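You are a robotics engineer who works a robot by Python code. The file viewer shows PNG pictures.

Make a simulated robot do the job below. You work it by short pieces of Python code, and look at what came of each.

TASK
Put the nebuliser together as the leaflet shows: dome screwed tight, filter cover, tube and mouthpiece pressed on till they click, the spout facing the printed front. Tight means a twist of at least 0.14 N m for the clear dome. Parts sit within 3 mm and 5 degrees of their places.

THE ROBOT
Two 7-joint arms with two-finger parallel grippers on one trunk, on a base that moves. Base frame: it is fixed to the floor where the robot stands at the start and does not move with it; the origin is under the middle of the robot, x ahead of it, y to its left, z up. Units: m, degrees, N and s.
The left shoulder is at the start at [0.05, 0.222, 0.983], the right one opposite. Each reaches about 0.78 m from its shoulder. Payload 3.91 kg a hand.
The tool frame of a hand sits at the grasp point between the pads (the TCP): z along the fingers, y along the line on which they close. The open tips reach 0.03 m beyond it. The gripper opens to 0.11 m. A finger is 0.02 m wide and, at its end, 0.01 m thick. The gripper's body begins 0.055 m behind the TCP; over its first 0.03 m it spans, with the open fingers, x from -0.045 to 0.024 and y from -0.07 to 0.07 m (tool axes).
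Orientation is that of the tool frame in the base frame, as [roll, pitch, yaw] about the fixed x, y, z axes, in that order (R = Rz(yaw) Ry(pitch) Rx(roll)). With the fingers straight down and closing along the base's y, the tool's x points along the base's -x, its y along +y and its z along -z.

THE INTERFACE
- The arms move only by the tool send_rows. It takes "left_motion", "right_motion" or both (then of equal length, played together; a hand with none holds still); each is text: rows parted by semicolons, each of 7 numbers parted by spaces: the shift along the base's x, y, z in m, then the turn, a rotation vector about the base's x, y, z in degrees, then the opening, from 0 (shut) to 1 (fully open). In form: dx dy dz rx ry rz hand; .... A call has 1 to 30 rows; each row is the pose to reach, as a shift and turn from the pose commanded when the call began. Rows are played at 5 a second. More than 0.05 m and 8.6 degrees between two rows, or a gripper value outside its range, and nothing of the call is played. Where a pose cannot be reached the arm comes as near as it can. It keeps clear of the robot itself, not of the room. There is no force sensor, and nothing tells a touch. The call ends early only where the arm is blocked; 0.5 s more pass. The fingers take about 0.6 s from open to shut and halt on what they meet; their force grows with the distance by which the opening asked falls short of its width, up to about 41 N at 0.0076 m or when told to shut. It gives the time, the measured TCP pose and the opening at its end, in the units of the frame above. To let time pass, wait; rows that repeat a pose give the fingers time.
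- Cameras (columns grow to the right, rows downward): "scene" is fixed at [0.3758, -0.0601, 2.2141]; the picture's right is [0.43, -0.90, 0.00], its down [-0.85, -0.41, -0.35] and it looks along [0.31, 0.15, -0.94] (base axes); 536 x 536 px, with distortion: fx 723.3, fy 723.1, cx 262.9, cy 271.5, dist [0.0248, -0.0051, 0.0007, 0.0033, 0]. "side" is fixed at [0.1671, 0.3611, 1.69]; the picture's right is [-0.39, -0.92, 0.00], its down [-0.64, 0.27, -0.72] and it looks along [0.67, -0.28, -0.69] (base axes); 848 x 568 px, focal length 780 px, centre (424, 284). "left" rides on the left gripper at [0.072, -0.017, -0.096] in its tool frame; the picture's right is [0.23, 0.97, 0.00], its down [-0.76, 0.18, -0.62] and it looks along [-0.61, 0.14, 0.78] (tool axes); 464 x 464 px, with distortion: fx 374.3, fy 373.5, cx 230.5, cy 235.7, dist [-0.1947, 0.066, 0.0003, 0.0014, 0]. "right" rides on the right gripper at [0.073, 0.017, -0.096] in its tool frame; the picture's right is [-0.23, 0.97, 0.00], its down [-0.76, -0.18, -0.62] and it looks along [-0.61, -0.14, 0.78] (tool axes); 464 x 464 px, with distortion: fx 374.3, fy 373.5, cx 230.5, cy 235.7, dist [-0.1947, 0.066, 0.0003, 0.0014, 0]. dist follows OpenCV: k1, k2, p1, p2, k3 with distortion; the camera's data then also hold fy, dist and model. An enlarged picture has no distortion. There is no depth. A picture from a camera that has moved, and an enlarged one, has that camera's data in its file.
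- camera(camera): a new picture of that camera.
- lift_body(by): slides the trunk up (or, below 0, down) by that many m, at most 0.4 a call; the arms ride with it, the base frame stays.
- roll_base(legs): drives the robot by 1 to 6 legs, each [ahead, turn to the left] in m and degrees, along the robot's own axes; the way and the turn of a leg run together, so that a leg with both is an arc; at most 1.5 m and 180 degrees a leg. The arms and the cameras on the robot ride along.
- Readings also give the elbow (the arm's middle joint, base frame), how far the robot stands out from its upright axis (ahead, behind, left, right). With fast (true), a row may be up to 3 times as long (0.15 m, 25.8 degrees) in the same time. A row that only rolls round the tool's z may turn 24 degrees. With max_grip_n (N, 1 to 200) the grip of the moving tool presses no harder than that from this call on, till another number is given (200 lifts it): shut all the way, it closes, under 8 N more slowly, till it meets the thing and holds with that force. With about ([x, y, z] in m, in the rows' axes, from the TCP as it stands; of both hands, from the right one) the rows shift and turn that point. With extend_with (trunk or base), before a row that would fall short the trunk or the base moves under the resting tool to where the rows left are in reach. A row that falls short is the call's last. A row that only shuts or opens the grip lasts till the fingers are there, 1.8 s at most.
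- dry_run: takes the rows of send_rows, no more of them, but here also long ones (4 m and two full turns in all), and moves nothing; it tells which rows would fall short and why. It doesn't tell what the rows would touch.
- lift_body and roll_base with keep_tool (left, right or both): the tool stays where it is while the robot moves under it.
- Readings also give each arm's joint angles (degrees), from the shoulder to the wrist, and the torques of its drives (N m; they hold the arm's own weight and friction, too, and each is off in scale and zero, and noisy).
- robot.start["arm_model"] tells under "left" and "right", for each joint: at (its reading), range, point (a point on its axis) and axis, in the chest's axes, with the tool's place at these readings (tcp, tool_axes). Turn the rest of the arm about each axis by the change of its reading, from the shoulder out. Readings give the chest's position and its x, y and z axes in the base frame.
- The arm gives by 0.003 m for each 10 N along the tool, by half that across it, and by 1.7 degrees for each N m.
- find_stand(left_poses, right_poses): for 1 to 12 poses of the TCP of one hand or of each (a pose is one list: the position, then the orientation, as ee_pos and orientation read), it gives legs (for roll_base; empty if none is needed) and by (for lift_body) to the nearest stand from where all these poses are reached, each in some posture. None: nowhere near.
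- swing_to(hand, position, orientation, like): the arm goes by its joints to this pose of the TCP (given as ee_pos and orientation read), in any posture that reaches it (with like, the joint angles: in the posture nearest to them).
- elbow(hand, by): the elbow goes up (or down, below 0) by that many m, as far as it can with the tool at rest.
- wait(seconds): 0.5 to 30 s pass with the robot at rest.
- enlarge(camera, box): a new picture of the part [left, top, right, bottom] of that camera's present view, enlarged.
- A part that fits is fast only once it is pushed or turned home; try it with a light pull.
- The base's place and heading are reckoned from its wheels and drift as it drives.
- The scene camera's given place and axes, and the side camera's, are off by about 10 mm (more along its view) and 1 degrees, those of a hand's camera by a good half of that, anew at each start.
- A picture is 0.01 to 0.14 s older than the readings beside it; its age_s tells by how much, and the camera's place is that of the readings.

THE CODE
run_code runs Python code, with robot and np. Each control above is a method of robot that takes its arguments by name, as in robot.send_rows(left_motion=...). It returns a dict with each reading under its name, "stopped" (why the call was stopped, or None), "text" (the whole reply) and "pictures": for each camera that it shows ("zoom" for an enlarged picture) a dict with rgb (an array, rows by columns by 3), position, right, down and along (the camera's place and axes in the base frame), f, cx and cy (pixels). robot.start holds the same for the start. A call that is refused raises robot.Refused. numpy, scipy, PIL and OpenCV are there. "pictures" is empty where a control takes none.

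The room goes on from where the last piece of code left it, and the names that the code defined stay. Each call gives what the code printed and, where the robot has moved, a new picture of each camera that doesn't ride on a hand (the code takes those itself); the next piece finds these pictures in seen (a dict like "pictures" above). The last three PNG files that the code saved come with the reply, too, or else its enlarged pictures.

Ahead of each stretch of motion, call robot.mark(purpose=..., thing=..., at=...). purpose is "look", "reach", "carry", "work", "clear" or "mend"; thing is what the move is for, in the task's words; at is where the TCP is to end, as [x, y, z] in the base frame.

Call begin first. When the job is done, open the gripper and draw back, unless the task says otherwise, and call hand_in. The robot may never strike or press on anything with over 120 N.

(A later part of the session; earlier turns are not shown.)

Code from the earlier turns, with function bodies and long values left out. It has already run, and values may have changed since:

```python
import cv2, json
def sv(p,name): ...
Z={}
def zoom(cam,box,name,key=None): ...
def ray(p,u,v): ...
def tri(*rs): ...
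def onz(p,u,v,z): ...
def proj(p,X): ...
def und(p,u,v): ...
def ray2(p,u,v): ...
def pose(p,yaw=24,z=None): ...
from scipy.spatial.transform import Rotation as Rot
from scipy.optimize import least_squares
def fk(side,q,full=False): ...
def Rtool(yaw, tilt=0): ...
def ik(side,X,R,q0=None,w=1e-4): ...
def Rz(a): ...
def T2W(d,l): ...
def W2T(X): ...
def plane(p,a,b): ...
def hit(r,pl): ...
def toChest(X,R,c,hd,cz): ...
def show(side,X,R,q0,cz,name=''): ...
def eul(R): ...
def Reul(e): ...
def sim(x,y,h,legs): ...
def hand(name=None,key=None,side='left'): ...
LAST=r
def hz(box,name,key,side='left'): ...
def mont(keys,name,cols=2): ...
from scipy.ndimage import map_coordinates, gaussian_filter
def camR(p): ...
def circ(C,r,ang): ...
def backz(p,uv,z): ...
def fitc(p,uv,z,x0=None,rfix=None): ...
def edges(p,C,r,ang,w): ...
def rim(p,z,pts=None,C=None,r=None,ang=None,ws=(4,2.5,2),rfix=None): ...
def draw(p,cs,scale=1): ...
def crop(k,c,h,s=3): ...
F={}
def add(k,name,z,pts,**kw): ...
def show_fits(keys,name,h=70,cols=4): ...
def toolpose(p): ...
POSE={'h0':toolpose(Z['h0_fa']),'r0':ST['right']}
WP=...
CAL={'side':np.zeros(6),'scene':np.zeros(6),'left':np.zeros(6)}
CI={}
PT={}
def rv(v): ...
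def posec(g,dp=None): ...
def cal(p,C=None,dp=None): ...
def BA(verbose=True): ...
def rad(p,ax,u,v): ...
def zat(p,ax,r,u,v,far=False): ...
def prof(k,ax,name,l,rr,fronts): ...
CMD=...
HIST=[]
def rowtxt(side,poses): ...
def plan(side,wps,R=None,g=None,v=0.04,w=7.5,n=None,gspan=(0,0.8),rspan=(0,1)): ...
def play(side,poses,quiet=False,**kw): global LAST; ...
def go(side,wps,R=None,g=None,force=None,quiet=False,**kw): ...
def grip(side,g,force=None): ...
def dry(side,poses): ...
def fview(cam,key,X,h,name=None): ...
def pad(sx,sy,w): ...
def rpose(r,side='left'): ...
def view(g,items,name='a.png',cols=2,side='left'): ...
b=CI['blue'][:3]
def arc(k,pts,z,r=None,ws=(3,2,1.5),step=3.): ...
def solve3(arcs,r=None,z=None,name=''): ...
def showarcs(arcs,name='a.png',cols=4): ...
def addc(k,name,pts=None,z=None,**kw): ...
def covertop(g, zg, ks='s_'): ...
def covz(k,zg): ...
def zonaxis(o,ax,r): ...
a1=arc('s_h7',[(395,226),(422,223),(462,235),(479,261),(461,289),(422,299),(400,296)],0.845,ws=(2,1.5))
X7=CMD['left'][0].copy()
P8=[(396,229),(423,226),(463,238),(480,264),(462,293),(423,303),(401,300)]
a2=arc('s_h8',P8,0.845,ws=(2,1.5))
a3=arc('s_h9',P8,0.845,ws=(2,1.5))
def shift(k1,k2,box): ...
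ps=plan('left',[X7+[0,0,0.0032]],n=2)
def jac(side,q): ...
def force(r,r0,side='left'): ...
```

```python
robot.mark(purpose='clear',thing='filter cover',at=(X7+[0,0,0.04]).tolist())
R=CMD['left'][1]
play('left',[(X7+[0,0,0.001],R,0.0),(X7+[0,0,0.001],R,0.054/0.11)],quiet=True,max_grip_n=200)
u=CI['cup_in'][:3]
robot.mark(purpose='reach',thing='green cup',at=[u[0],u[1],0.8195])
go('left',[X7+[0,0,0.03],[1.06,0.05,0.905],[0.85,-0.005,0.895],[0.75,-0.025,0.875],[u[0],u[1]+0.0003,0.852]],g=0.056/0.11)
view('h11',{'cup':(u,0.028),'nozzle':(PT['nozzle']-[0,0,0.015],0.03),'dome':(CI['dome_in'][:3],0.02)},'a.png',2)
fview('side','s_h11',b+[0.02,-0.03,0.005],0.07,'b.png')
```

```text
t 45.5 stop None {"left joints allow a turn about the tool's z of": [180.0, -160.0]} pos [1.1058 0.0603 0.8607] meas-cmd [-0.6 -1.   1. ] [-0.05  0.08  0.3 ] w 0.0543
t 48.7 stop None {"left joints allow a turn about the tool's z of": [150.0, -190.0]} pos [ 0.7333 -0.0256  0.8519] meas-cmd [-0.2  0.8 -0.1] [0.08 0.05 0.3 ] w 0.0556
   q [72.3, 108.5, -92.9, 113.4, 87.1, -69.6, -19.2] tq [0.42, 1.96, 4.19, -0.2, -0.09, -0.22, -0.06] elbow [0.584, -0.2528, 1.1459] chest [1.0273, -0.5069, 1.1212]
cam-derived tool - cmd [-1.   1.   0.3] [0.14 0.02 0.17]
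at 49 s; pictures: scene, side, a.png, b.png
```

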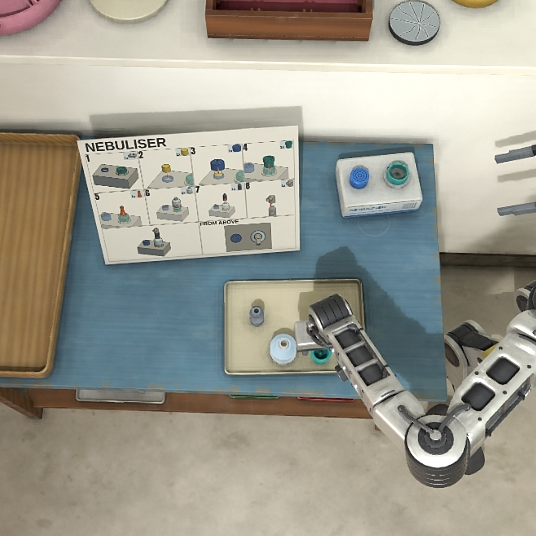

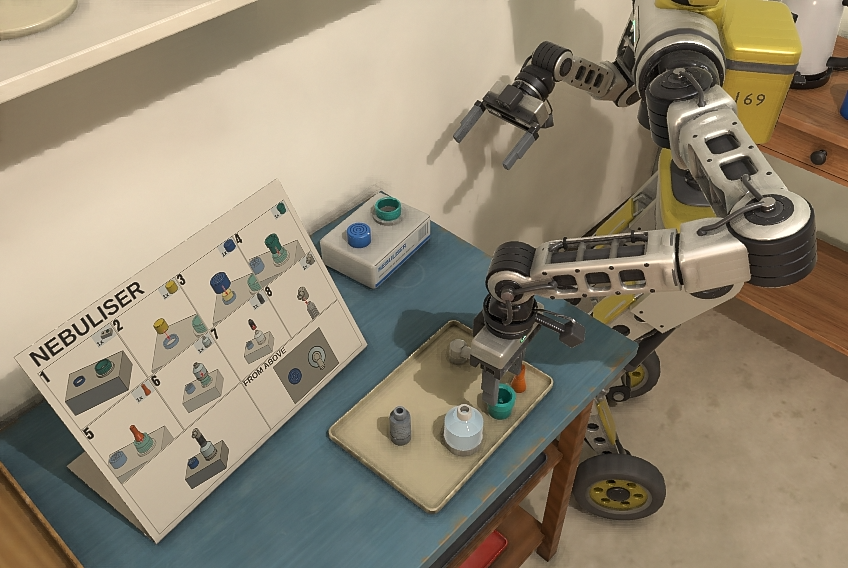

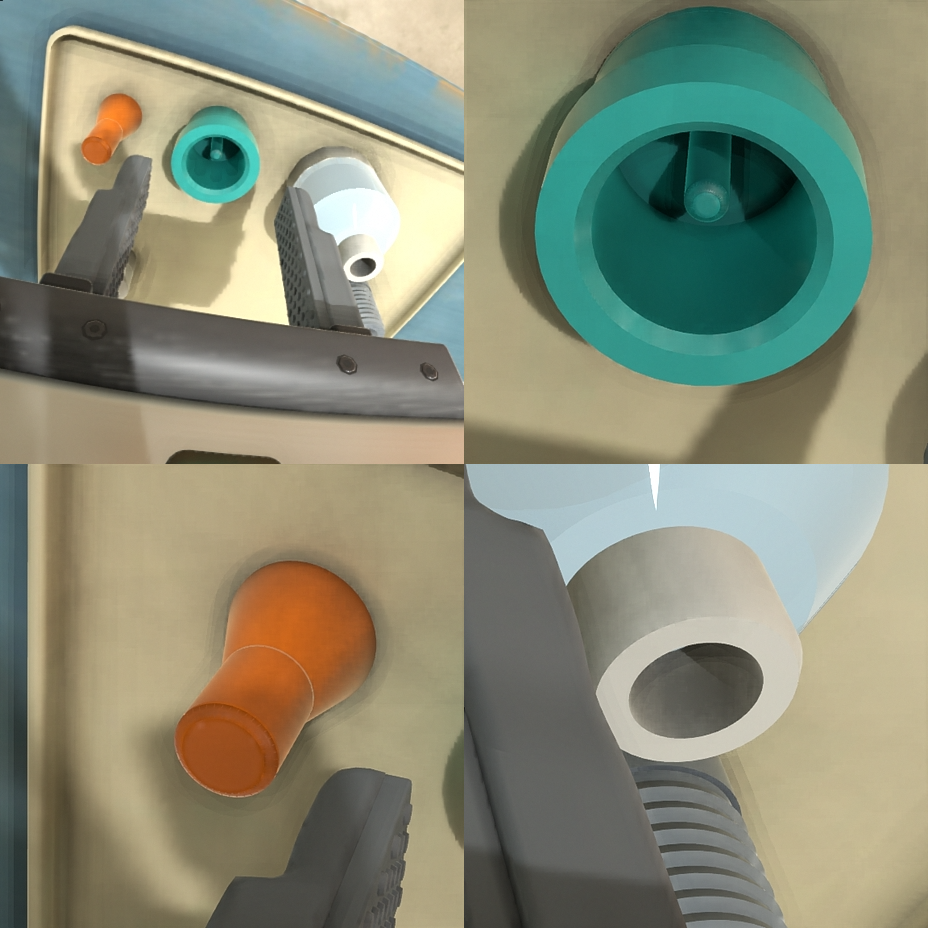

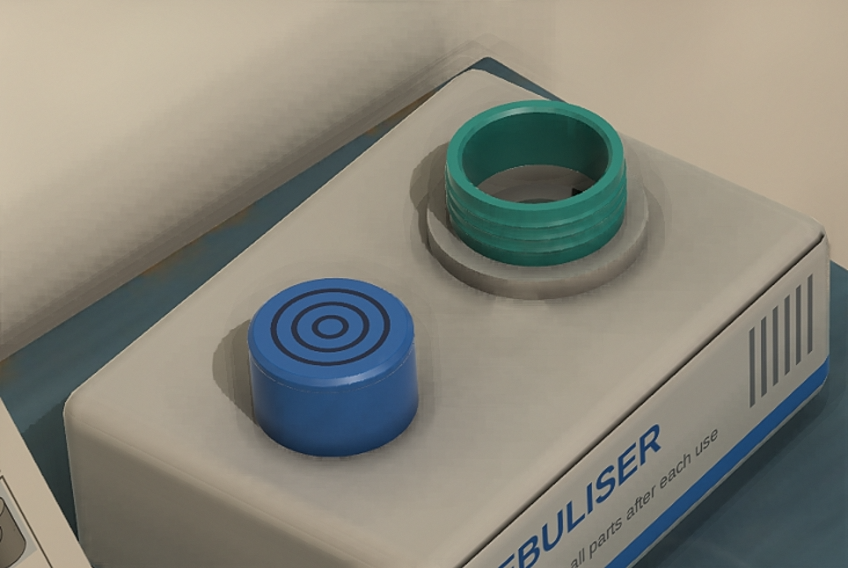

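```python
a1=addc('h11_cup','cup_in',[(128,230),(353,234),(243,131),(240,334)],ws=(3,2))
a2=addc('h11_dome','dome_in',[(165,240),(299,215),(250,179),(215,274)],ws=(4,3,2))
a3=addc('s_h11','green_in',ws=(2,1.5))
a4=arc('h11_cup',[(72,232),(130,118),(243,82),(355,120),(408,238),(350,350),(240,386),(120,345),(73,245)],0.7995)
a5=arc('side_trayR',[(407,357),(430,315),(476,301),(525,317),(546,358),(520,398),(475,411),(428,396),(407,365)],0.7995)
a6=arc('h11_cup',[(140,65),(180,22),(250,6),(320,28),(360,75)],0.7635)
a7=arc('side_trayR',[(414,440),(435,464),(470,472),(505,463),(525,440)],0.7635)
a8=arc('h11_cup',[(100,120),(160,65),(245,45),(330,70),(385,130)],0.788)
a9=arc('side_trayR',[(408,392),(430,423),(473,435),(518,422),(540,395)],0.788)
F[('h11_cup','cup_top')]=a4;F[('side_trayR','cup_top')]=a5
WP['nozzle']+=[('h11_nozzle',224,291)]
BA()
showarcs([a1,a2,a3,a4,a5,a6,a7,a8,a9],cols=5)
solve3([a6,a7],name='cup bottom');solve3([a8,a9],r=CI['cup_top'][3],name='flange bottom')
print(posec('h11')[0]-CMD['left'][0])
```

```text
h11_cup cup_in [ 0.7336 -0.0266  0.7979] 28.22 90 0.015
h11_dome dome_in [0.7067 0.0437 0.8349] 12.28 90 0.018
s_h11 green_in [ 1.1515 -0.0084  0.8443] 36.91 75 0.048
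sc_base green_in max mm 0.33
sc_rf [-0.01, 0.055, 0.03] [-0.5 -3. ]
side [-34.1 -26.4   6.4] [0.25 0.39 0.63] sd [1.7 2.4 2.1]
scene [-16.1 -31.7   0.3] [ 0.39 -0.19  1.08] sd [3.4 4.4 2.7]
left [10.4  3.5 -9.1] [-0.03  0.15 -0.17] sd [0.3 0.4 0.3]
h0 [ 0.2  0.  -0.5] [-0.02 -0.02  0.02]
r0 [-0.1 -0.3  0. ] [ 0.   -0.01  0.  ]
h1 [ 0.   0.3 -0.7] [-0.02  0.01  0.03]
h2 [ 0. -0.  0.] [-0. -0.  0.]
h3 [-0.1  1.   1.5] [ 0.01  0.   -0.  ]
h4 [-0. -0. -0.] [-0.  0.  0.]
h5 [ 0.5  0.3 -0.1] [ 0.   -0.04  0.04]
h6 [-0.4 -1.  -0.2] [-0.    0.   -0.01]
h7 [ 0. -0. -0.] [-0. -0. -0.]
h8 [0. 0. 0.] [-0.  0. -0.]
h11 [-0.2 -0.2  0.3] [ 0.01  0.03 -0.04]
blue [1.1072 0.0607 0.8291] D 31.97 sd [0.4 0.4 0.6]
cov6 [1.106  0.0592 0.8726] D 29.0 sd [0.5 0.4 0.6]
cover_c [0.8248 0.0744 0.7869] D 28.94 sd [0.4 0.4 0.5]
cup_in [ 0.7336 -0.0266  0.7977] D 28.32 sd [0.5 0.5 0.6]
cup_top [ 0.7337 -0.0266  0.7996] D 41.97 sd [0.5 0.5 0.6]
dome_in [0.7069 0.0443 0.8345] D 12.33 sd [0.5 0.5 0.6]
filter [0.7219 0.1624 0.7804] D 23.51 sd [0.5 0.5 0.6]
green_in [ 1.1515 -0.0083  0.8443] D 36.92 sd [0.5 0.5 0.6]
tube_in [0.7452 0.1242 0.8247] D 9.91 sd [0.4 0.5 0.5]
tl [1.0415 0.0557 0.8166]
tr [ 1.1263 -0.0763  0.8169]
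nozzle [ 0.7631 -0.0724  0.8088]
mouth [ 0.8497 -0.0106  0.7962]
spout [ 0.8159 -0.028   0.7966]
pin [ 0.7335 -0.0265  0.7884]
cup bottom [734.5 -26.1 764.3] D 36.94 rms 0.113
flange bottom [733.7 -26.6 787.6] D 41.97 rms 0.039
[-0.0003  0.0005  0.0002]
at 49 s; pictures: a.png
```

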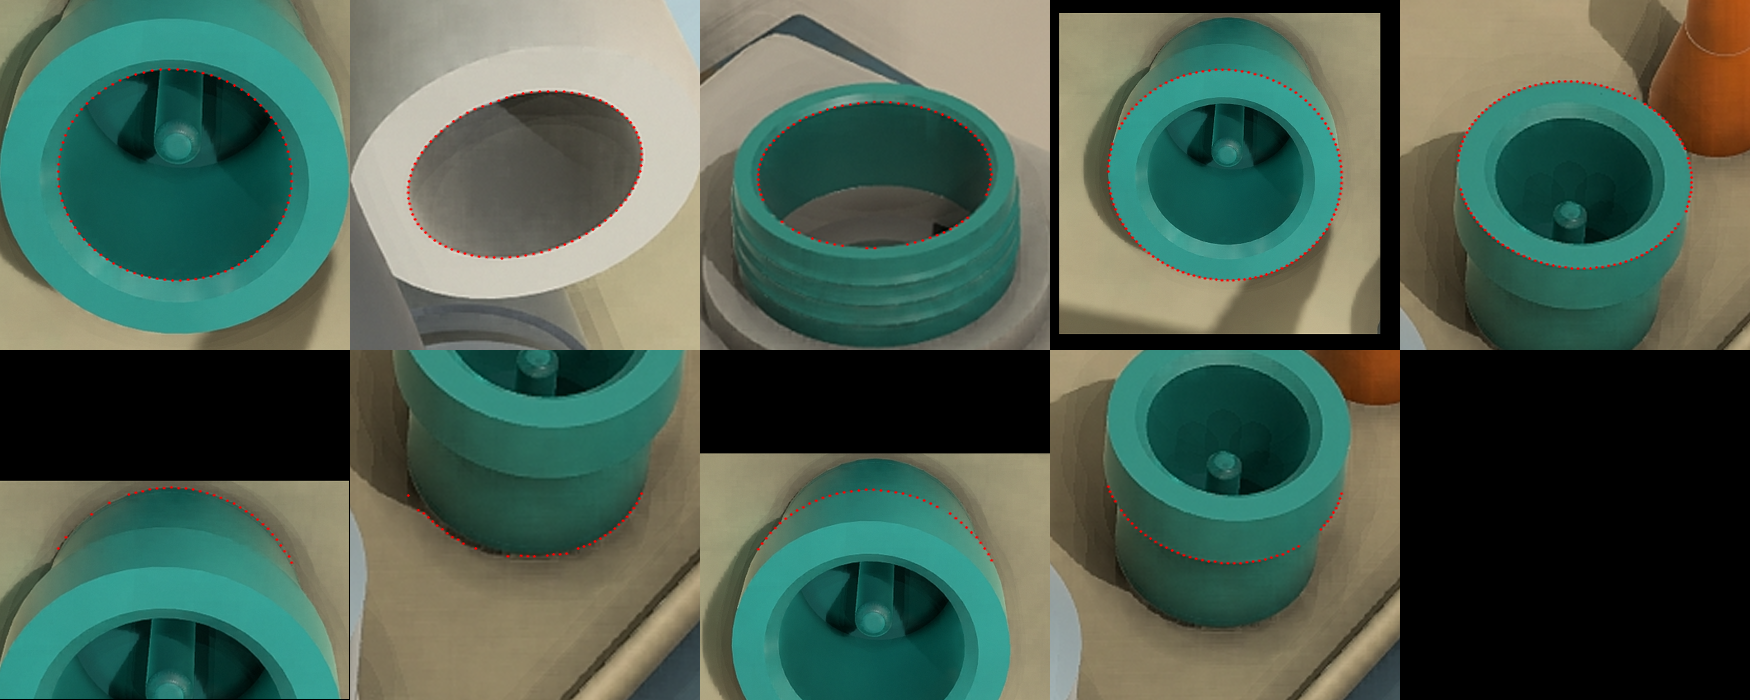

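```python
u=CI['cup_top'][:3];gI=CI['green_in'][:3]
err=posec('h11')[0]-CMD['left'][0]
go('left',[np.array([u[0],u[1],0.8192])-err],g=0.052/0.11,v=0.02,quiet=True)
r=grip('left',0,force=20)
assert 0.038<r['left_grip_width']<0.044
X=CMD['left'][0].copy()
robot.mark(purpose='carry',thing='green cup',at=[gI[0],gI[1],0.877])
go('left',[X+[0.001,0,0.045],[0.79,-0.026,0.905],[0.96,-0.02,0.928],[1.125,-0.01,0.928],np.array([gI[0],gI[1],0.914])-[0.0,-0.0003,0.0003]])
view('h12',{'cup':(gI+[0,0,0.03],0.042)},'a.png',2)
fview('side','s_h12',gI+[0,0,0.015],0.07,'b.png')
```

```text
t 49.8 stop None {"left joints allow a turn about the tool's z of": [150.0, -190.0]} pos [ 0.7326 -0.0259  0.8194] meas-cmd [-1.4  1.2  0.4] [0.25 0.16 0.1 ] w 0.0526
t 51.1 stop None {"left joints allow a turn about the tool's z of": [150.0, -190.0]} pos [ 0.7326 -0.026   0.8193] meas-cmd [-1.4  1.1  0.3] [-0.17 -0.11  0.  ] w 0.0406
   q [69.6, 105.7, -97.0, 111.2, 85.4, -63.3, -18.3] tq [0.69, 2.64, 3.86, -0.19, -0.03, -0.31, -0.02] elbow [0.5877, -0.2382, 1.1419] chest [1.0273, -0.507, 1.1212]
t 54.9 stop None {"left joints allow a turn about the tool's z of": [200.0, -140.0]} pos [ 1.1517 -0.0068  0.9131] meas-cmd [ 0.2  1.2 -0.6] [-0.17 -0.11  0.  ] w 0.0406
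   q [82.2, 36.1, -82.3, 90.0, 83.9, -93.1, 28.8] tq [13.47, -0.6, 4.4, 0.47, -0.06, -0.17, -0.02] elbow [0.8668, -0.0479, 1.0903] chest [1.0285, -0.5071, 1.1215]
cam-derived tool - cmd [-1.1  1.1 -1.1] [-0.2  -0.07  0.1 ]
at 55 s; pictures: scene, side, a.png, b.png
```

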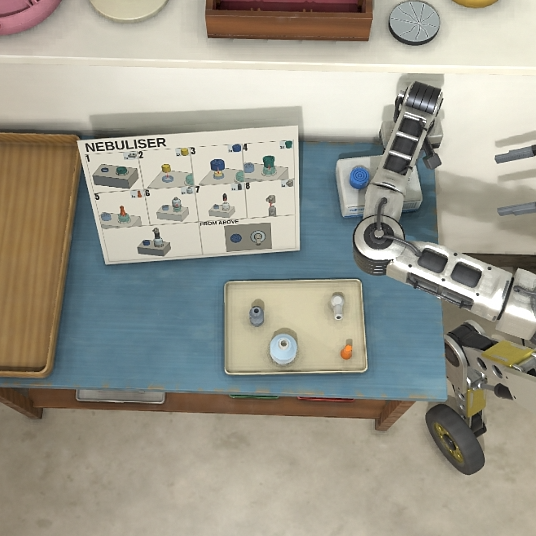

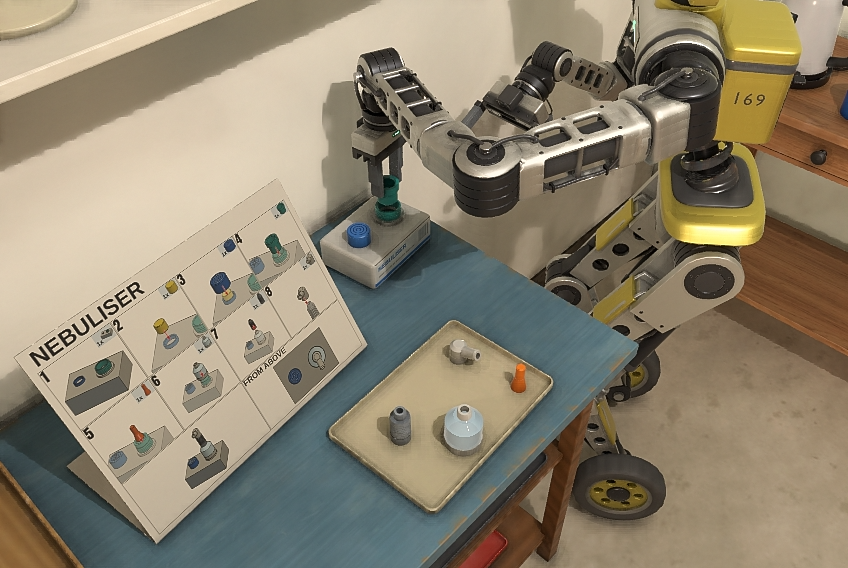

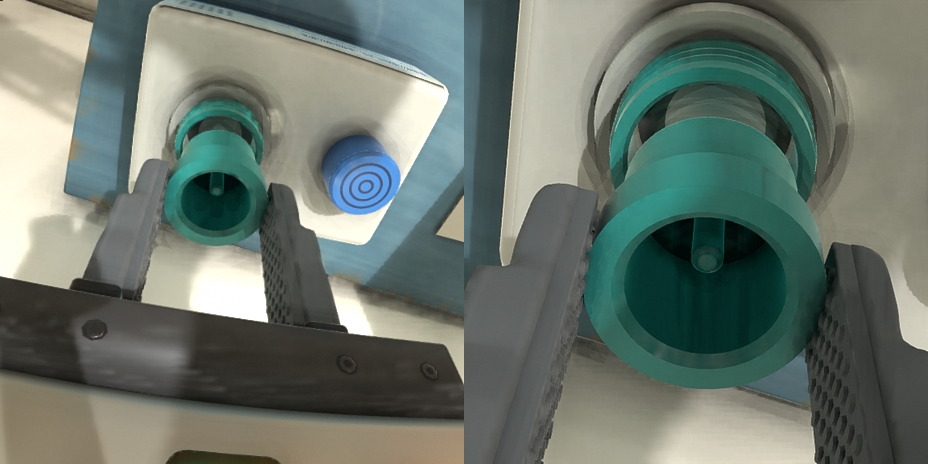

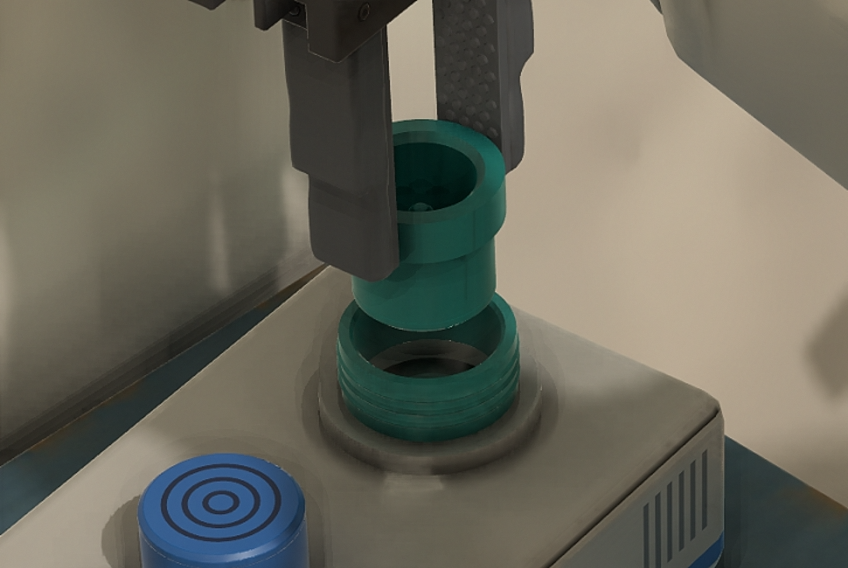

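```python
def zoomat(g,n,X,h,side='left'):
    p=Z[g];c=cal(p);uv=proj(c,X);dep=(np.array(X)-c['position'])@c['along']
    xn=(uv-[p['cx'],p['cy']])/p['f'];r2=xn@xn;uv=xn*(1+p['dist'][0]*r2+p['dist'][1]*r2*r2)*p['f']+[p['cx'],p['cy']]
    hp=max(39,h/dep*p['f']);uv=np.clip(uv,hp,464-hp)
    q=robot.enlarge(camera=side,box=[int(round(a)) for a in (uv[0]-hp,uv[1]-hp,uv[0]+hp,uv[1]+hp)])['pictures']['zoom'];q['cam']=side;q['pose']=g;Z[g+'_'+n]=q
CI['cov_set']=np.r_[CI['blue'][:2],0.8452,0.01447]
zoomat('h12','cov',CI['cov_set'][:3],0.024)
# trial: only the outer edge of the outer printed ring
def ring_search(k,name,rng=0.002):
    c=cal(k);best=None;C0_=CI[name][:3];r=CI[name][3]
    for dx in np.arange(-rng,rng+1e-6,0.0005):
        for dy in np.arange(-rng,rng+1e-6,0.0005):
            C=C0_+[dx,dy,0];an=np.arange(0,360,6.)
            s=lambda rr:map_coordinates(c['_g'][...,2],proj(c,circ(C,rr,an))[:,::-1].T-.5,order=1,mode='nearest')
            sc=np.mean(s(r+0.0006)-s(r-0.0006))
            if best is None or sc>best[0]: best=(sc,C)
    o=rim(c,C0_[2],C=best[1],r=r,ws=(2.5,1.5));o['k']=k;F[(k,name)]=o;print(k,name,o['C'],o['r']*2e3,o['n'],o['res']);return o
o1=ring_search('h12_cov','cov_set');o2=ring_search('s_h12','cov_set');o3=ring_search('s_h11','cov_set')
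a1=arc('h12_cup',[(170,285),(190,240),(245,217),(300,240),(321,290),(295,337),(243,353),(192,332),(171,292)],0.892)
a2=arc('s_h12',[(399,145),(420,142),(455,151),(477,177),(460,203),(422,211),(402,209)],0.892)
a3=arc('h12_cup',[(170,160),(195,128),(247,118),(300,134),(328,175)],0.857)
a4=arc('s_h12',[(354,295),(378,321),(424,331),(470,320),(494,292)],0.857)
a5=arc('h12_cup',[(166,150),(185,102),(250,81),(310,105),(333,160)],0.8443)
a6=arc('s_h12',[(354,335),(375,365),(428,377),(480,364),(503,335)],0.8443)
F[('h12_cup','cup12')]=a1;F[('s_h12','cup12')]=a2
BA(False);showarcs([o1,o2,a1,a2,a3,a4,a5,a6])
ct=solve3([a1,a2],name='cup top');cb=solve3([a3,a4],name='cup bottom');rg=solve3([a5,a6],r=CI['green_in'][3],name='collar');print(CI['green_in'],CI['cov_set'],CI['blue'],posec('h12')[0])
```

```text
h12_cov cov_set [1.1071 0.0623 0.8452] 29.040309775390956 90 0.013594482479639933
s_h12 cov_set [1.1075 0.0607 0.8452] 28.95482512559747 87 0.02986590525178367
s_h11 cov_set [1.1075 0.0607 0.8452] 28.96224202007571 89 0.03226164642382468
cup top [1150.8   -7.7  892.8] D 28.04 rms 0.06
cup bottom [1150.9   -7.7  859. ] D 35.11 rms 0.159
collar [1150.4   -8.1  845.3] D 36.93 rms 0.194
[ 1.1516 -0.0083  0.8443  0.0185] [1.1066 0.061  0.846  0.0144] [1.1073 0.0608 0.8291 0.016 ] [ 1.1515 -0.0072  0.913 ]
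at 55 s; pictures: a.png
```

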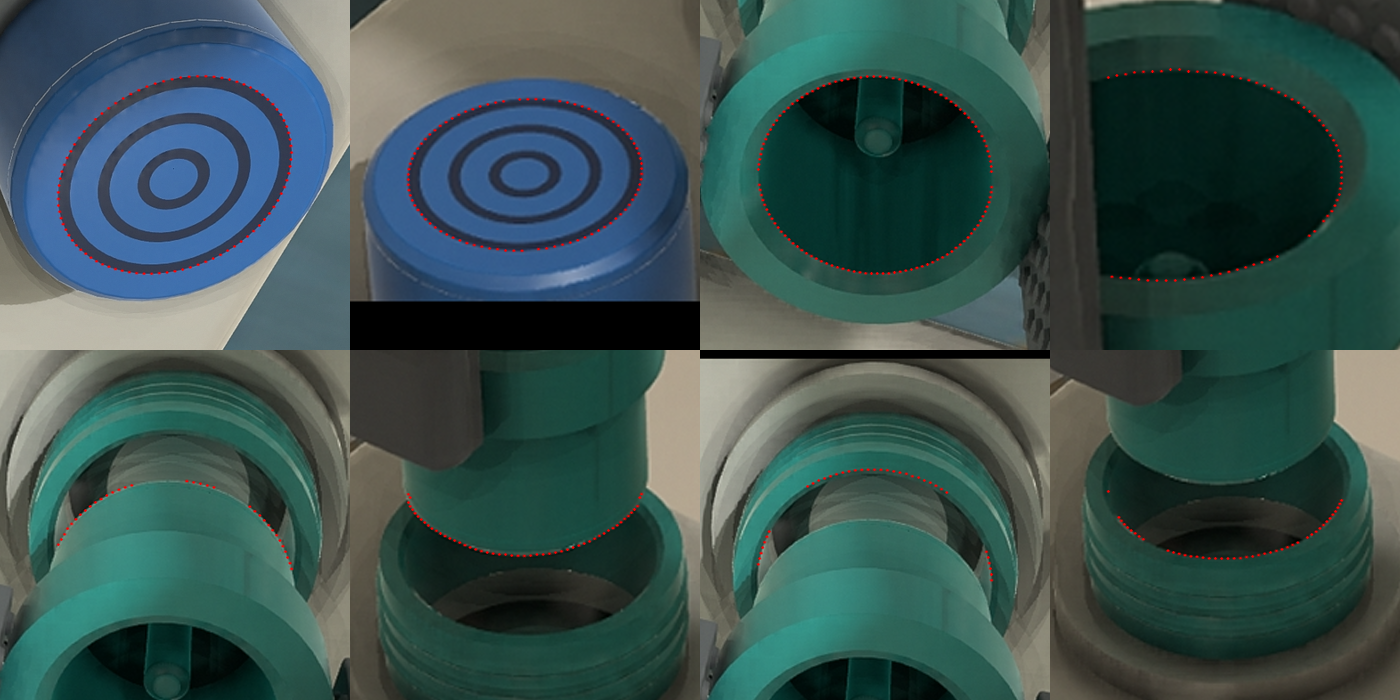

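```python
X=CMD['left'][0].copy();dxy=np.array([0.0004,-0.0006,0])
go('left',[X+dxy+[0,0,-0.008],X+dxy+[0,0,-0.0372]],n=8)
view('h13',{'cup':(gI+[0,0,0.005],0.04)},'a.png',2)
fview('side','s_h13',gI+[0,0,0.005],0.07,'b.png')
print(force(LAST,HIST[-2][4]))
```

```text
t 56.9 stop None {"left joints allow a turn about the tool's z of": [200.0, -140.0]} pos [ 1.1518 -0.0082  0.8774] meas-cmd [-0.1  0.4  0.9] [-0.17 -0.11  0.  ] w 0.0406
   q [78.5, 35.8, -83.6, 89.2, 80.9, -89.5, 28.4] tq [13.16, -1.24, 4.5, 0.13, -0.04, -0.2, -0.12] elbow [0.8662, -0.0506, 1.0731] chest [1.0284, -0.5071, 1.1215]
cam-derived tool - cmd [-0.6  2.4  0. ] [-0.1  -0.12  0.05]
[ 0.  -0.1 -0. ]
at 57 s; pictures: scene, side, a.png, b.png
```

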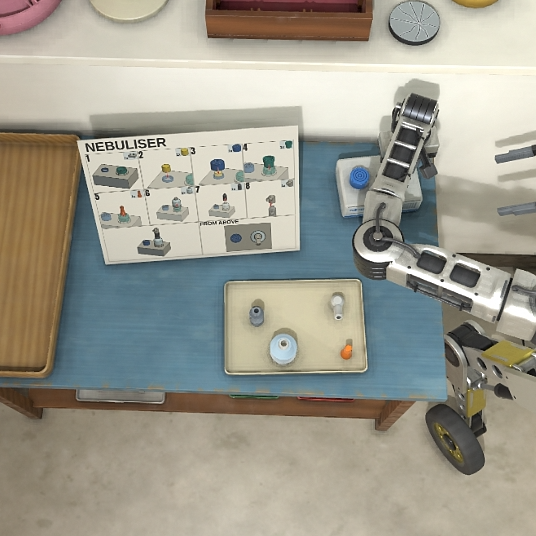

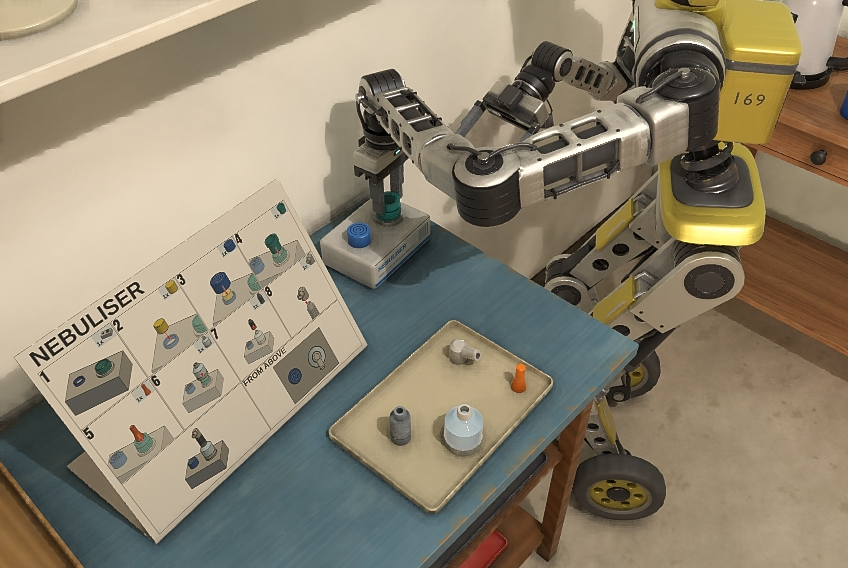

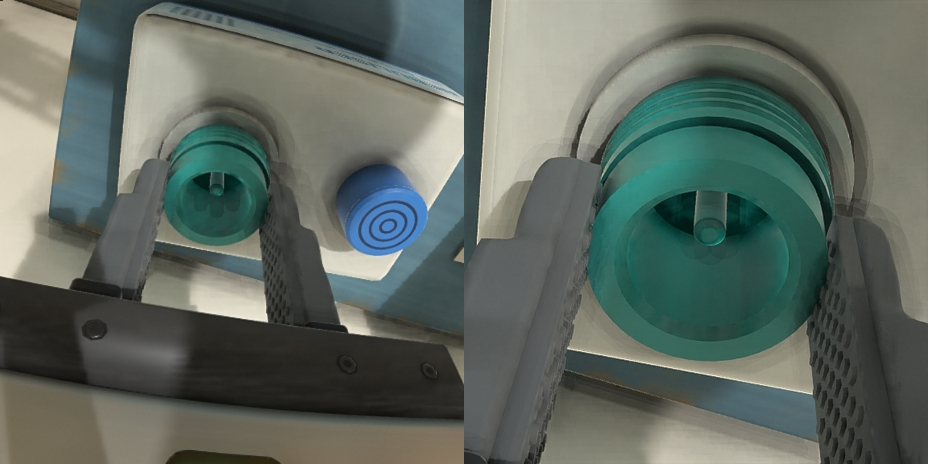

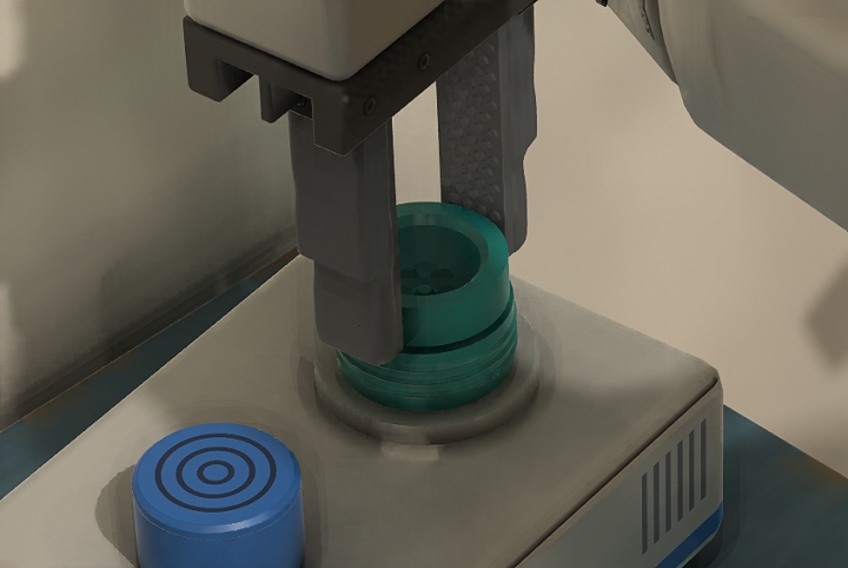

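```python
a=arc('h11_cup',[(158,178),(195,212),(243,224),(295,212),(332,180)],0.768);print('cup floor',zonaxis(a,CI['cup_in'],CI['cup_in'][3]));showarcs([a],'c.png')
X=CMD['left'][0].copy()
robot.mark(purpose='clear',thing='green cup',at=(X+[0,0,0.03]).tolist())
grip('left',0.052/0.11,force=200)
n_=PT['nozzle']
robot.mark(purpose='reach',thing='orange nozzle',at=[n_[0],n_[1],0.828])
go('left',[X+[0,0,0.022],[1.10,-0.018,0.912],[0.88,-0.055,0.895],[0.78,-0.071,0.875],[n_[0]+0.0005,n_[1]-0.0007,0.856]],g=0.032/0.11,gspan=(0.15,0.8))
view('h14',{'nozzle':(n_-[0,0,0.015],0.028)},'a.png',2)
fview('side','s_h14',gI+[0,0,0.005],0.06,'b.png');fview('scene','sc_h14',gI+[0,0,0.005],0.09);
```

```text
cup floor (np.float64(766.53), 0.029)
t 57.5 stop None {"left joints allow a turn about the tool's z of": [200.0, -140.0]} pos [ 1.1519 -0.0081  0.8773] meas-cmd [-0.   0.5  0.8] [-0.17 -0.11  0.  ] w 0.0515
   q [78.5, 35.8, -83.6, 89.2, 80.9, -89.5, 28.4] tq [13.66, -0.65, 4.47, 0.71, -0.02, -0.24, -0.08] elbow [0.8661, -0.0516, 1.0722] chest [1.0285, -0.5071, 1.1215]
t 60.9 stop None {"left joints allow a turn about the tool's z of": [160.0, -180.0]} pos [ 0.7625 -0.0723  0.8555] meas-cmd [-1.2  0.7 -0.5] [-0.  -0.   0.2] w 0.0319
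   q [71.3, 112.0, -94.1, 125.9, 82.8, -68.6, -9.6] tq [-0.46, 1.84, 3.57, 0.08, -0.06, -0.23, -0.07] elbow [0.5817, -0.2691, 1.1544] chest [1.0279, -0.5065, 1.1238]
cam-derived tool - cmd [-0.7 -0.3 -1. ] [ 0.04  0.   -0.03]
at 61 s; pictures: scene, side, c.png, a.png, b.png
```

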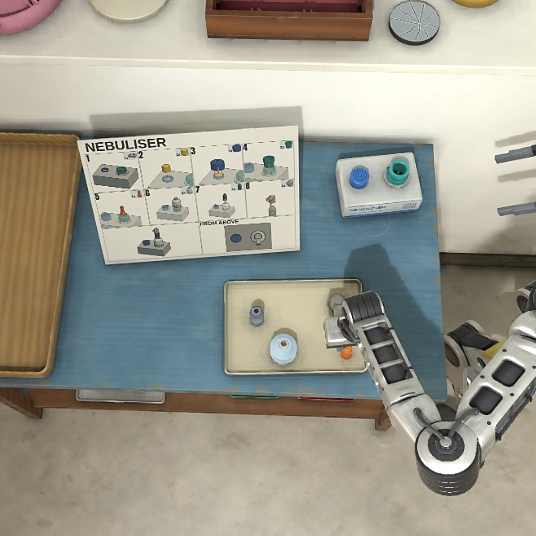

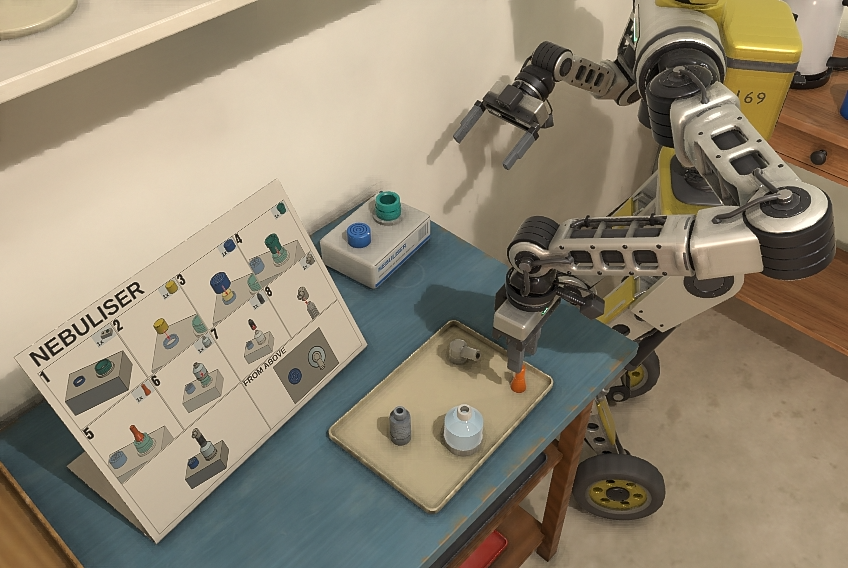

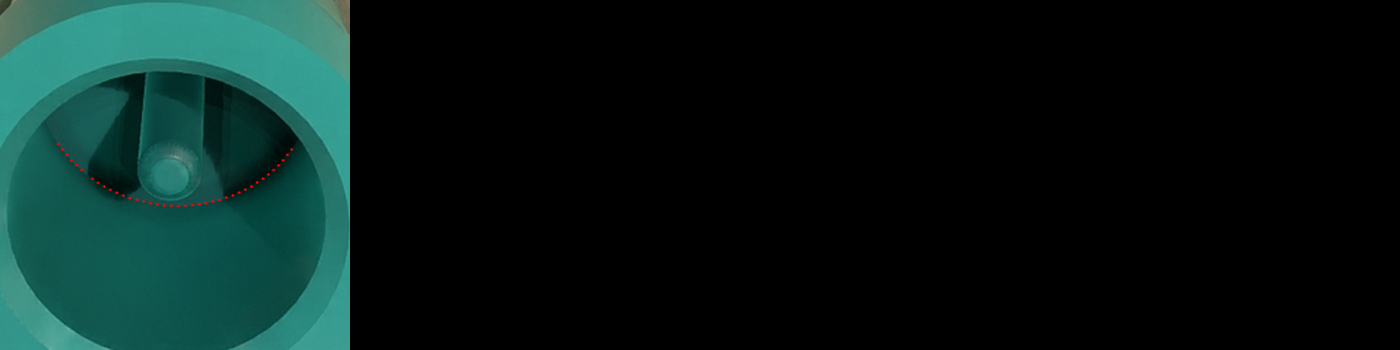

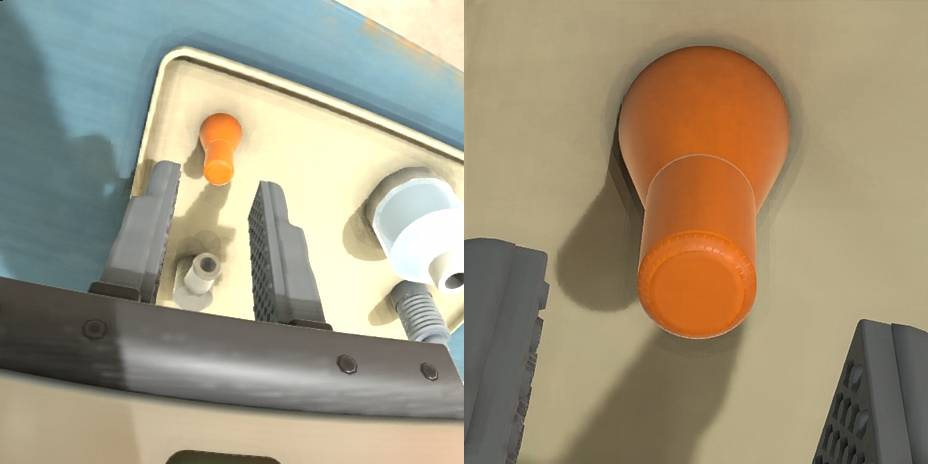

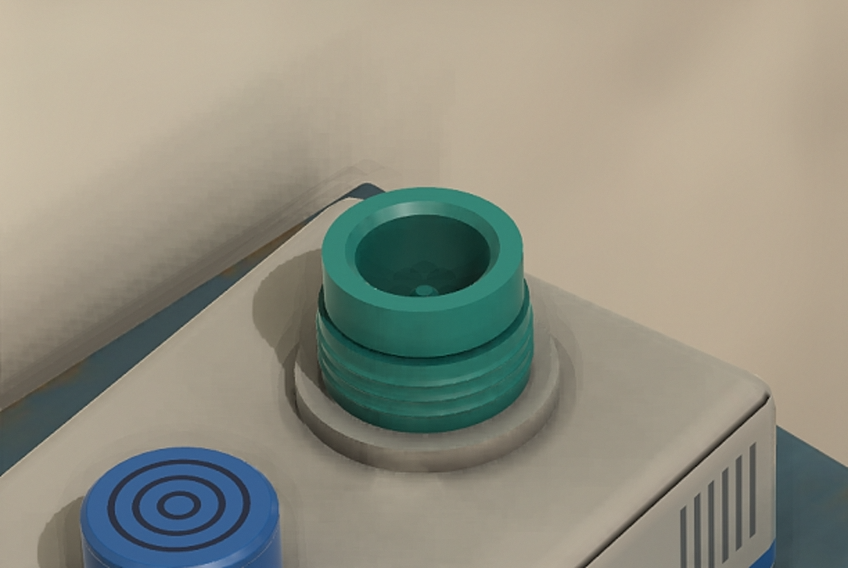

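```python
CI['cup_set']=np.r_[gI[:2],0.8578,0.021]
o1=addc('s_h14','cup_set',[(322,250),(523,250),(423,187),(423,312)],ws=(3,2))
o2=addc('sc_h14','cup_set',ws=(3,2,1.5))
a1=arc('h14_nozzle',[(156,120),(180,68),(238,45),(300,70),(326,135)],0.763)
a2=arc('h14_nozzle',[(184,200),(200,168),(238,154),(272,168),(290,205)],0.7865)
a3=arc('h14_nozzle',[(188,290),(205,258),(235,249),(268,262),(281,292),(262,326),(232,334),(200,320)],0.809,ws=(2,1.5))
showarcs([o1,o2,a1,a2,a3],cols=5)
solve3([o1,o2],name='cup seated')
solve3([a1],z=0.7632,name='nozzle foot');solve3([a2],r=0.0068,name='neck');solve3([a3],z=0.809,name='top');print(POSE['h14'][0],CMD['left'][0])
```

```text
s_h14 cup_set [ 1.1526 -0.0088  0.8578] 42.03 83 0.036
sc_h14 cup_set [ 1.1525 -0.0085  0.8578] 42.0 81 0.034
cup seated [1152.3   -8.6  858.1] D 42.0 rms 0.052
nozzle foot [761.8 -72.  763.2] D 24.01 rms 0.021
neck [759.9 -73.8 792.7] D 13.6 rms 0.015
top [762.3 -71.5 809. ] D 11.06 rms 0.033
[ 0.7625 -0.0723  0.8555] [ 0.7637 -0.073   0.856 ]
at 61 s; pictures: a.png
```

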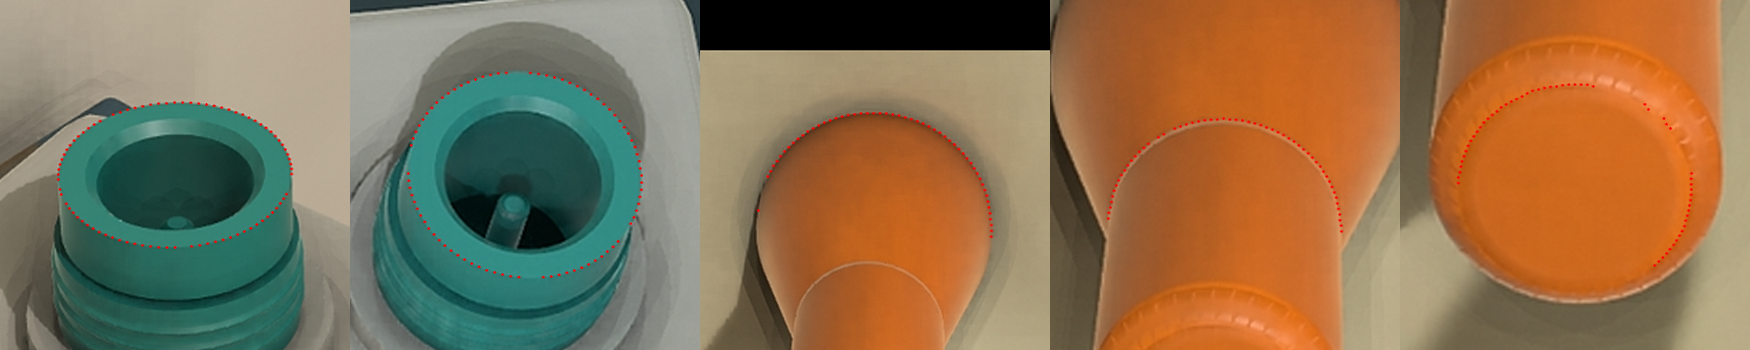

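```python
X=CMD['left'][0].copy()
go('left',[np.array([X[0]-0.0004,X[1]+0.0005,0.8277])],g=0.026/0.11,v=0.02,quiet=True)
r=grip('left',0,force=15)
assert 0.010<r['left_grip_width']<0.016
X=CMD['left'][0].copy();cs=np.array([1.1523,-0.0086,0.858])
robot.mark(purpose='carry',thing='orange nozzle',at=[cs[0],cs[1],0.889])
go('left',[X+[0.002,0,0.04],[0.82,-0.068,0.915],[0.98,-0.04,0.945],[1.125,-0.013,0.945],np.array([cs[0],cs[1]-0.0006,0.932])])
view('h15',{'noz':(cs+[0,0,0.022],0.042),'cov':(CI['cov_set'][:3],0.024)},'a.png',3)
fview('side','s_h15',cs+[0,0,0.012],0.07,'b.png')
```

```text
t 61.7 stop None {"left joints allow a turn about the tool's z of": [160.0, -180.0]} pos [ 0.7629 -0.0711  0.8282] meas-cmd [-0.4  1.4  0.5] [-0.  -0.   0.2] w 0.0258
t 63.2 stop None {"left joints allow a turn about the tool's z of": [160.0, -180.0]} pos [ 0.7628 -0.0713  0.8284] meas-cmd [-0.5  1.2  0.7] [-0.  -0.   0.2] w 0.0132
   q [69.0, 109.1, -97.8, 123.7, 79.7, -63.3, -8.0] tq [0.37, 2.63, 3.62, 0.11, -0.07, -0.25, -0.07] elbow [0.5818, -0.2567, 1.1494] chest [1.028, -0.5066, 1.1238]
t 66.9 stop None {"left joints allow a turn about the tool's z of": [200.0, -140.0]} pos [ 1.1521 -0.0085  0.9314] meas-cmd [-0.2  0.7 -0.6] [-0.05  0.08  0.2 ] w 0.0132
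   q [83.0, 35.8, -80.0, 90.3, 84.3, -96.0, 29.1] tq [13.38, -0.46, 4.48, 0.5, -0.06, -0.16, -0.05] elbow [0.8696, -0.0476, 1.0961] chest [1.0275, -0.5066, 1.1214]
cam-derived tool - cmd [-0.1  0.1 -1.6] [-0.01  0.   -0.09]
at 67 s; pictures: scene, side, a.png, b.png
```

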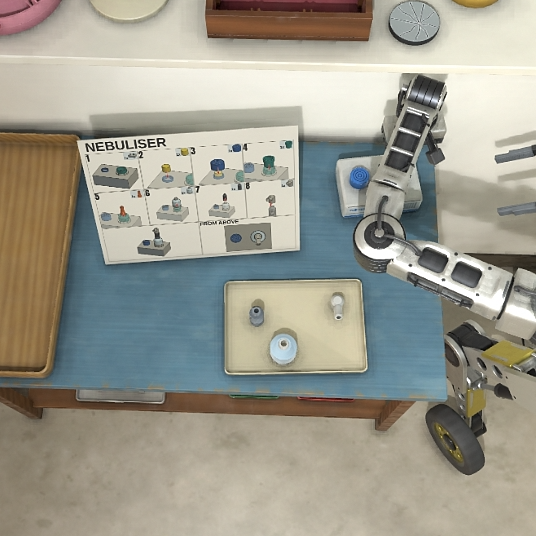

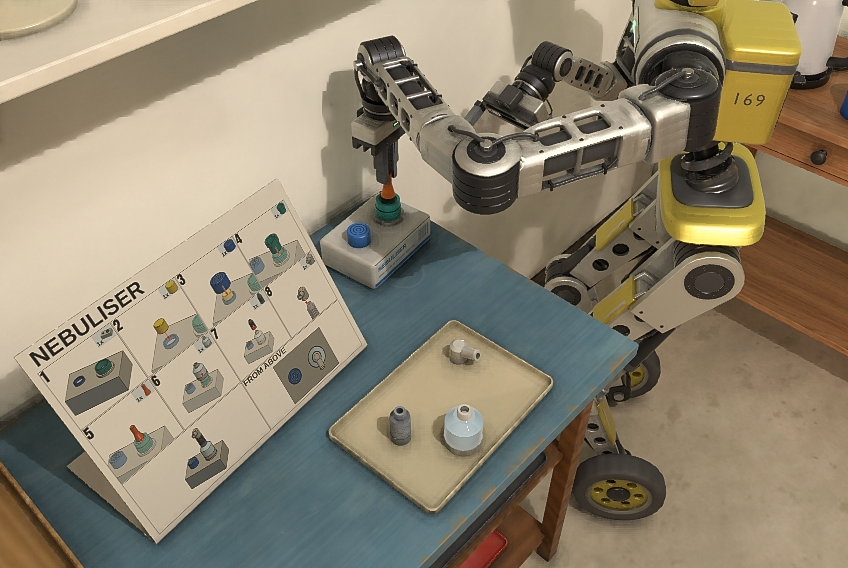

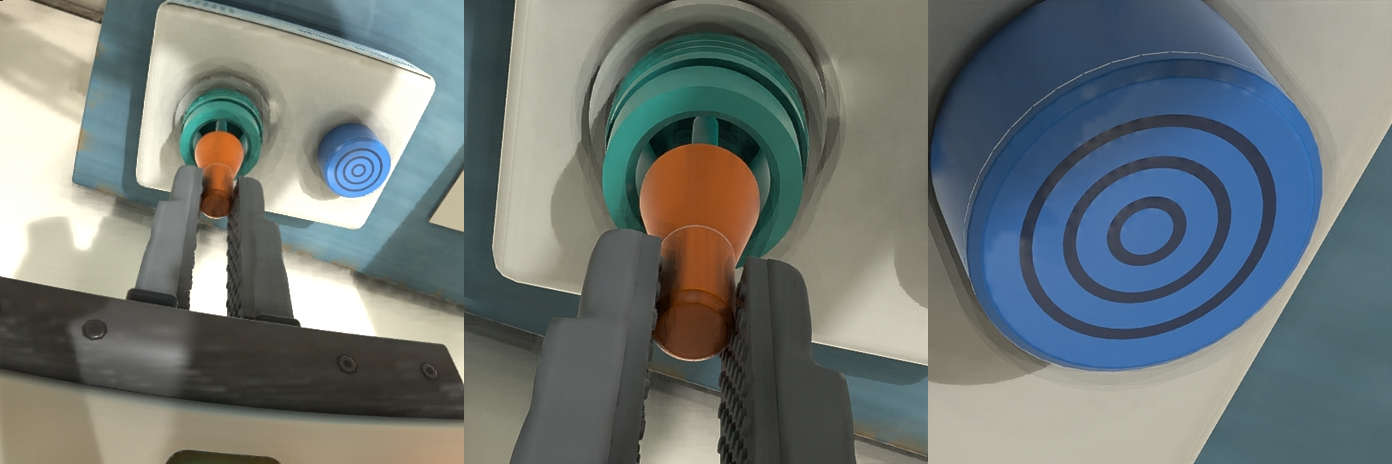

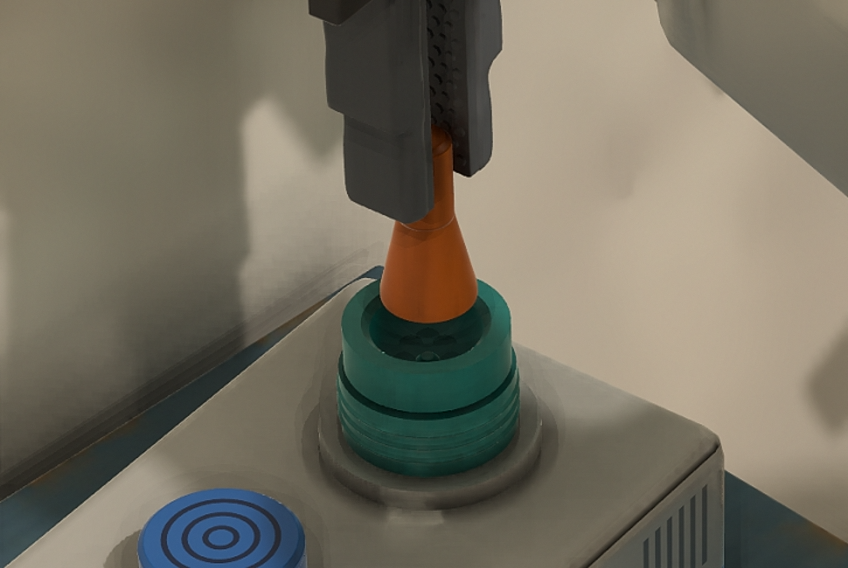

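```python
o1=ring_search('h15_cov','cov_set')
a1=arc('h15_noz',[(142,215),(140,160),(175,105),(240,85),(310,110),(340,185),(320,240)],0.858)
a2=arc('s_h15',[(362,290),(342,322),(365,360),(427,375),(490,358),(511,322),(490,287)],0.858)
a3=arc('h15_noz',[(176,195),(195,160),(238,144),(280,162),(297,205)],0.866)
a4=arc('s_h15',[(380,292),(395,313),(429,323),(463,313),(478,290)],0.866)
F[('h15_noz','cup_set')]=a1;F[('s_h15','cup_set')]=a2
BA(False);showarcs([o1,a1,a2,a3,a4],cols=5)
ct=solve3([a1,a2],name='cup');nb=solve3([a3,a4],name='nozzle foot');print(posec('h15')[0],CI['cov_set'],CAL)
```

```text
h15_cov cov_set [1.1061 0.0608 0.846 ] 28.871757969535384 90 0.01548105353634601
cup [1152.    -8.4  858.1] D 41.96 rms 0.046
nozzle foot [1151.6   -9.4  867. ] D 24.01 rms 0.043
[ 1.1527 -0.0089  0.9316] [1.107  0.061  0.8456 0.0145] {'side': array([-0.0341, -0.0272,  0.0062,  0.0049,  0.0067,  0.0114]), 'scene': array([-0.0165, -0.0327, -0.0007,  0.0076, -0.0038,  0.0192]), 'left': array([ 0.0103,  0.0036, -0.0091, -0.0001,  0.0031, -0.0032])}
at 67 s; pictures: a.png
```

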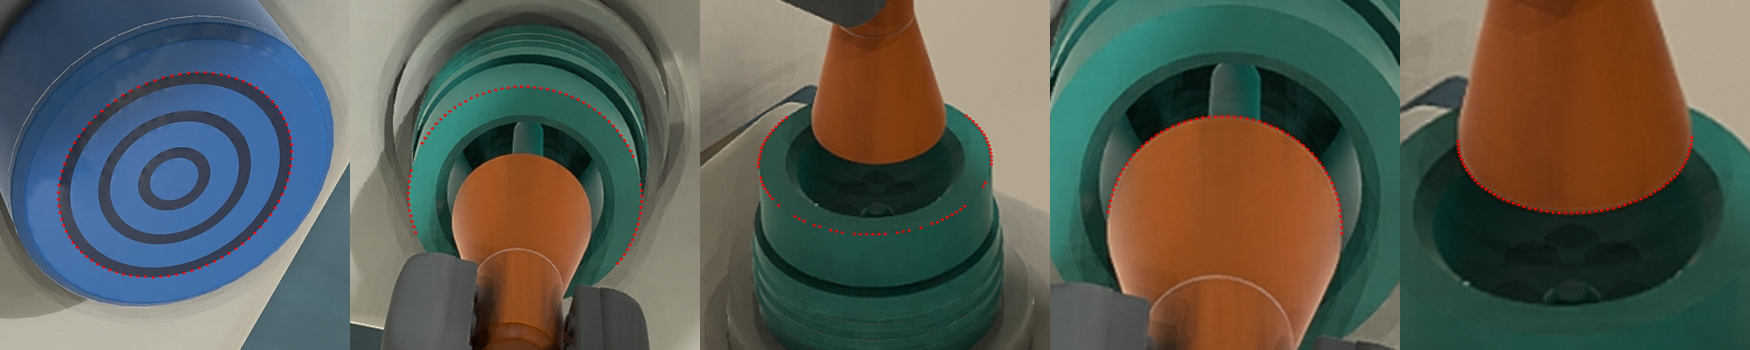

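```python
X=CMD['left'][0].copy();dxy=np.array([0.0004,0.0008,0]);r0=LAST
go('left',[X+dxy+[0,0,-0.008],X+dxy+[0,0,-0.042]],n=8)
view('h16',{'noz':(cs+[0,0,0.0],0.035)},'a.png',2)
fview('side','s_h16',cs+[0,0,0.0],0.07,'b.png')
print(force(LAST,r0))
```

```text
t 68.8 stop None {"left joints allow a turn about the tool's z of": [200.0, -140.0]} pos [ 1.1521 -0.0087  0.8892] meas-cmd [-0.6 -0.3 -0.8] [-0.05  0.08  0.  ] w 0.0132
   q [78.7, 35.7, -81.5, 89.6, 80.8, -91.8, 28.4] tq [13.71, -0.42, 4.39, 0.57, -0.06, -0.17, -0.08] elbow [0.8674, -0.0506, 1.0765] chest [1.0275, -0.5065, 1.1214]
cam-derived tool - cmd [-1.8  0.3 -1. ] [-0.03  0.13  0.06]
[-0.1  0.1  0. ]
at 69 s; pictures: scene, side, a.png, b.png
```

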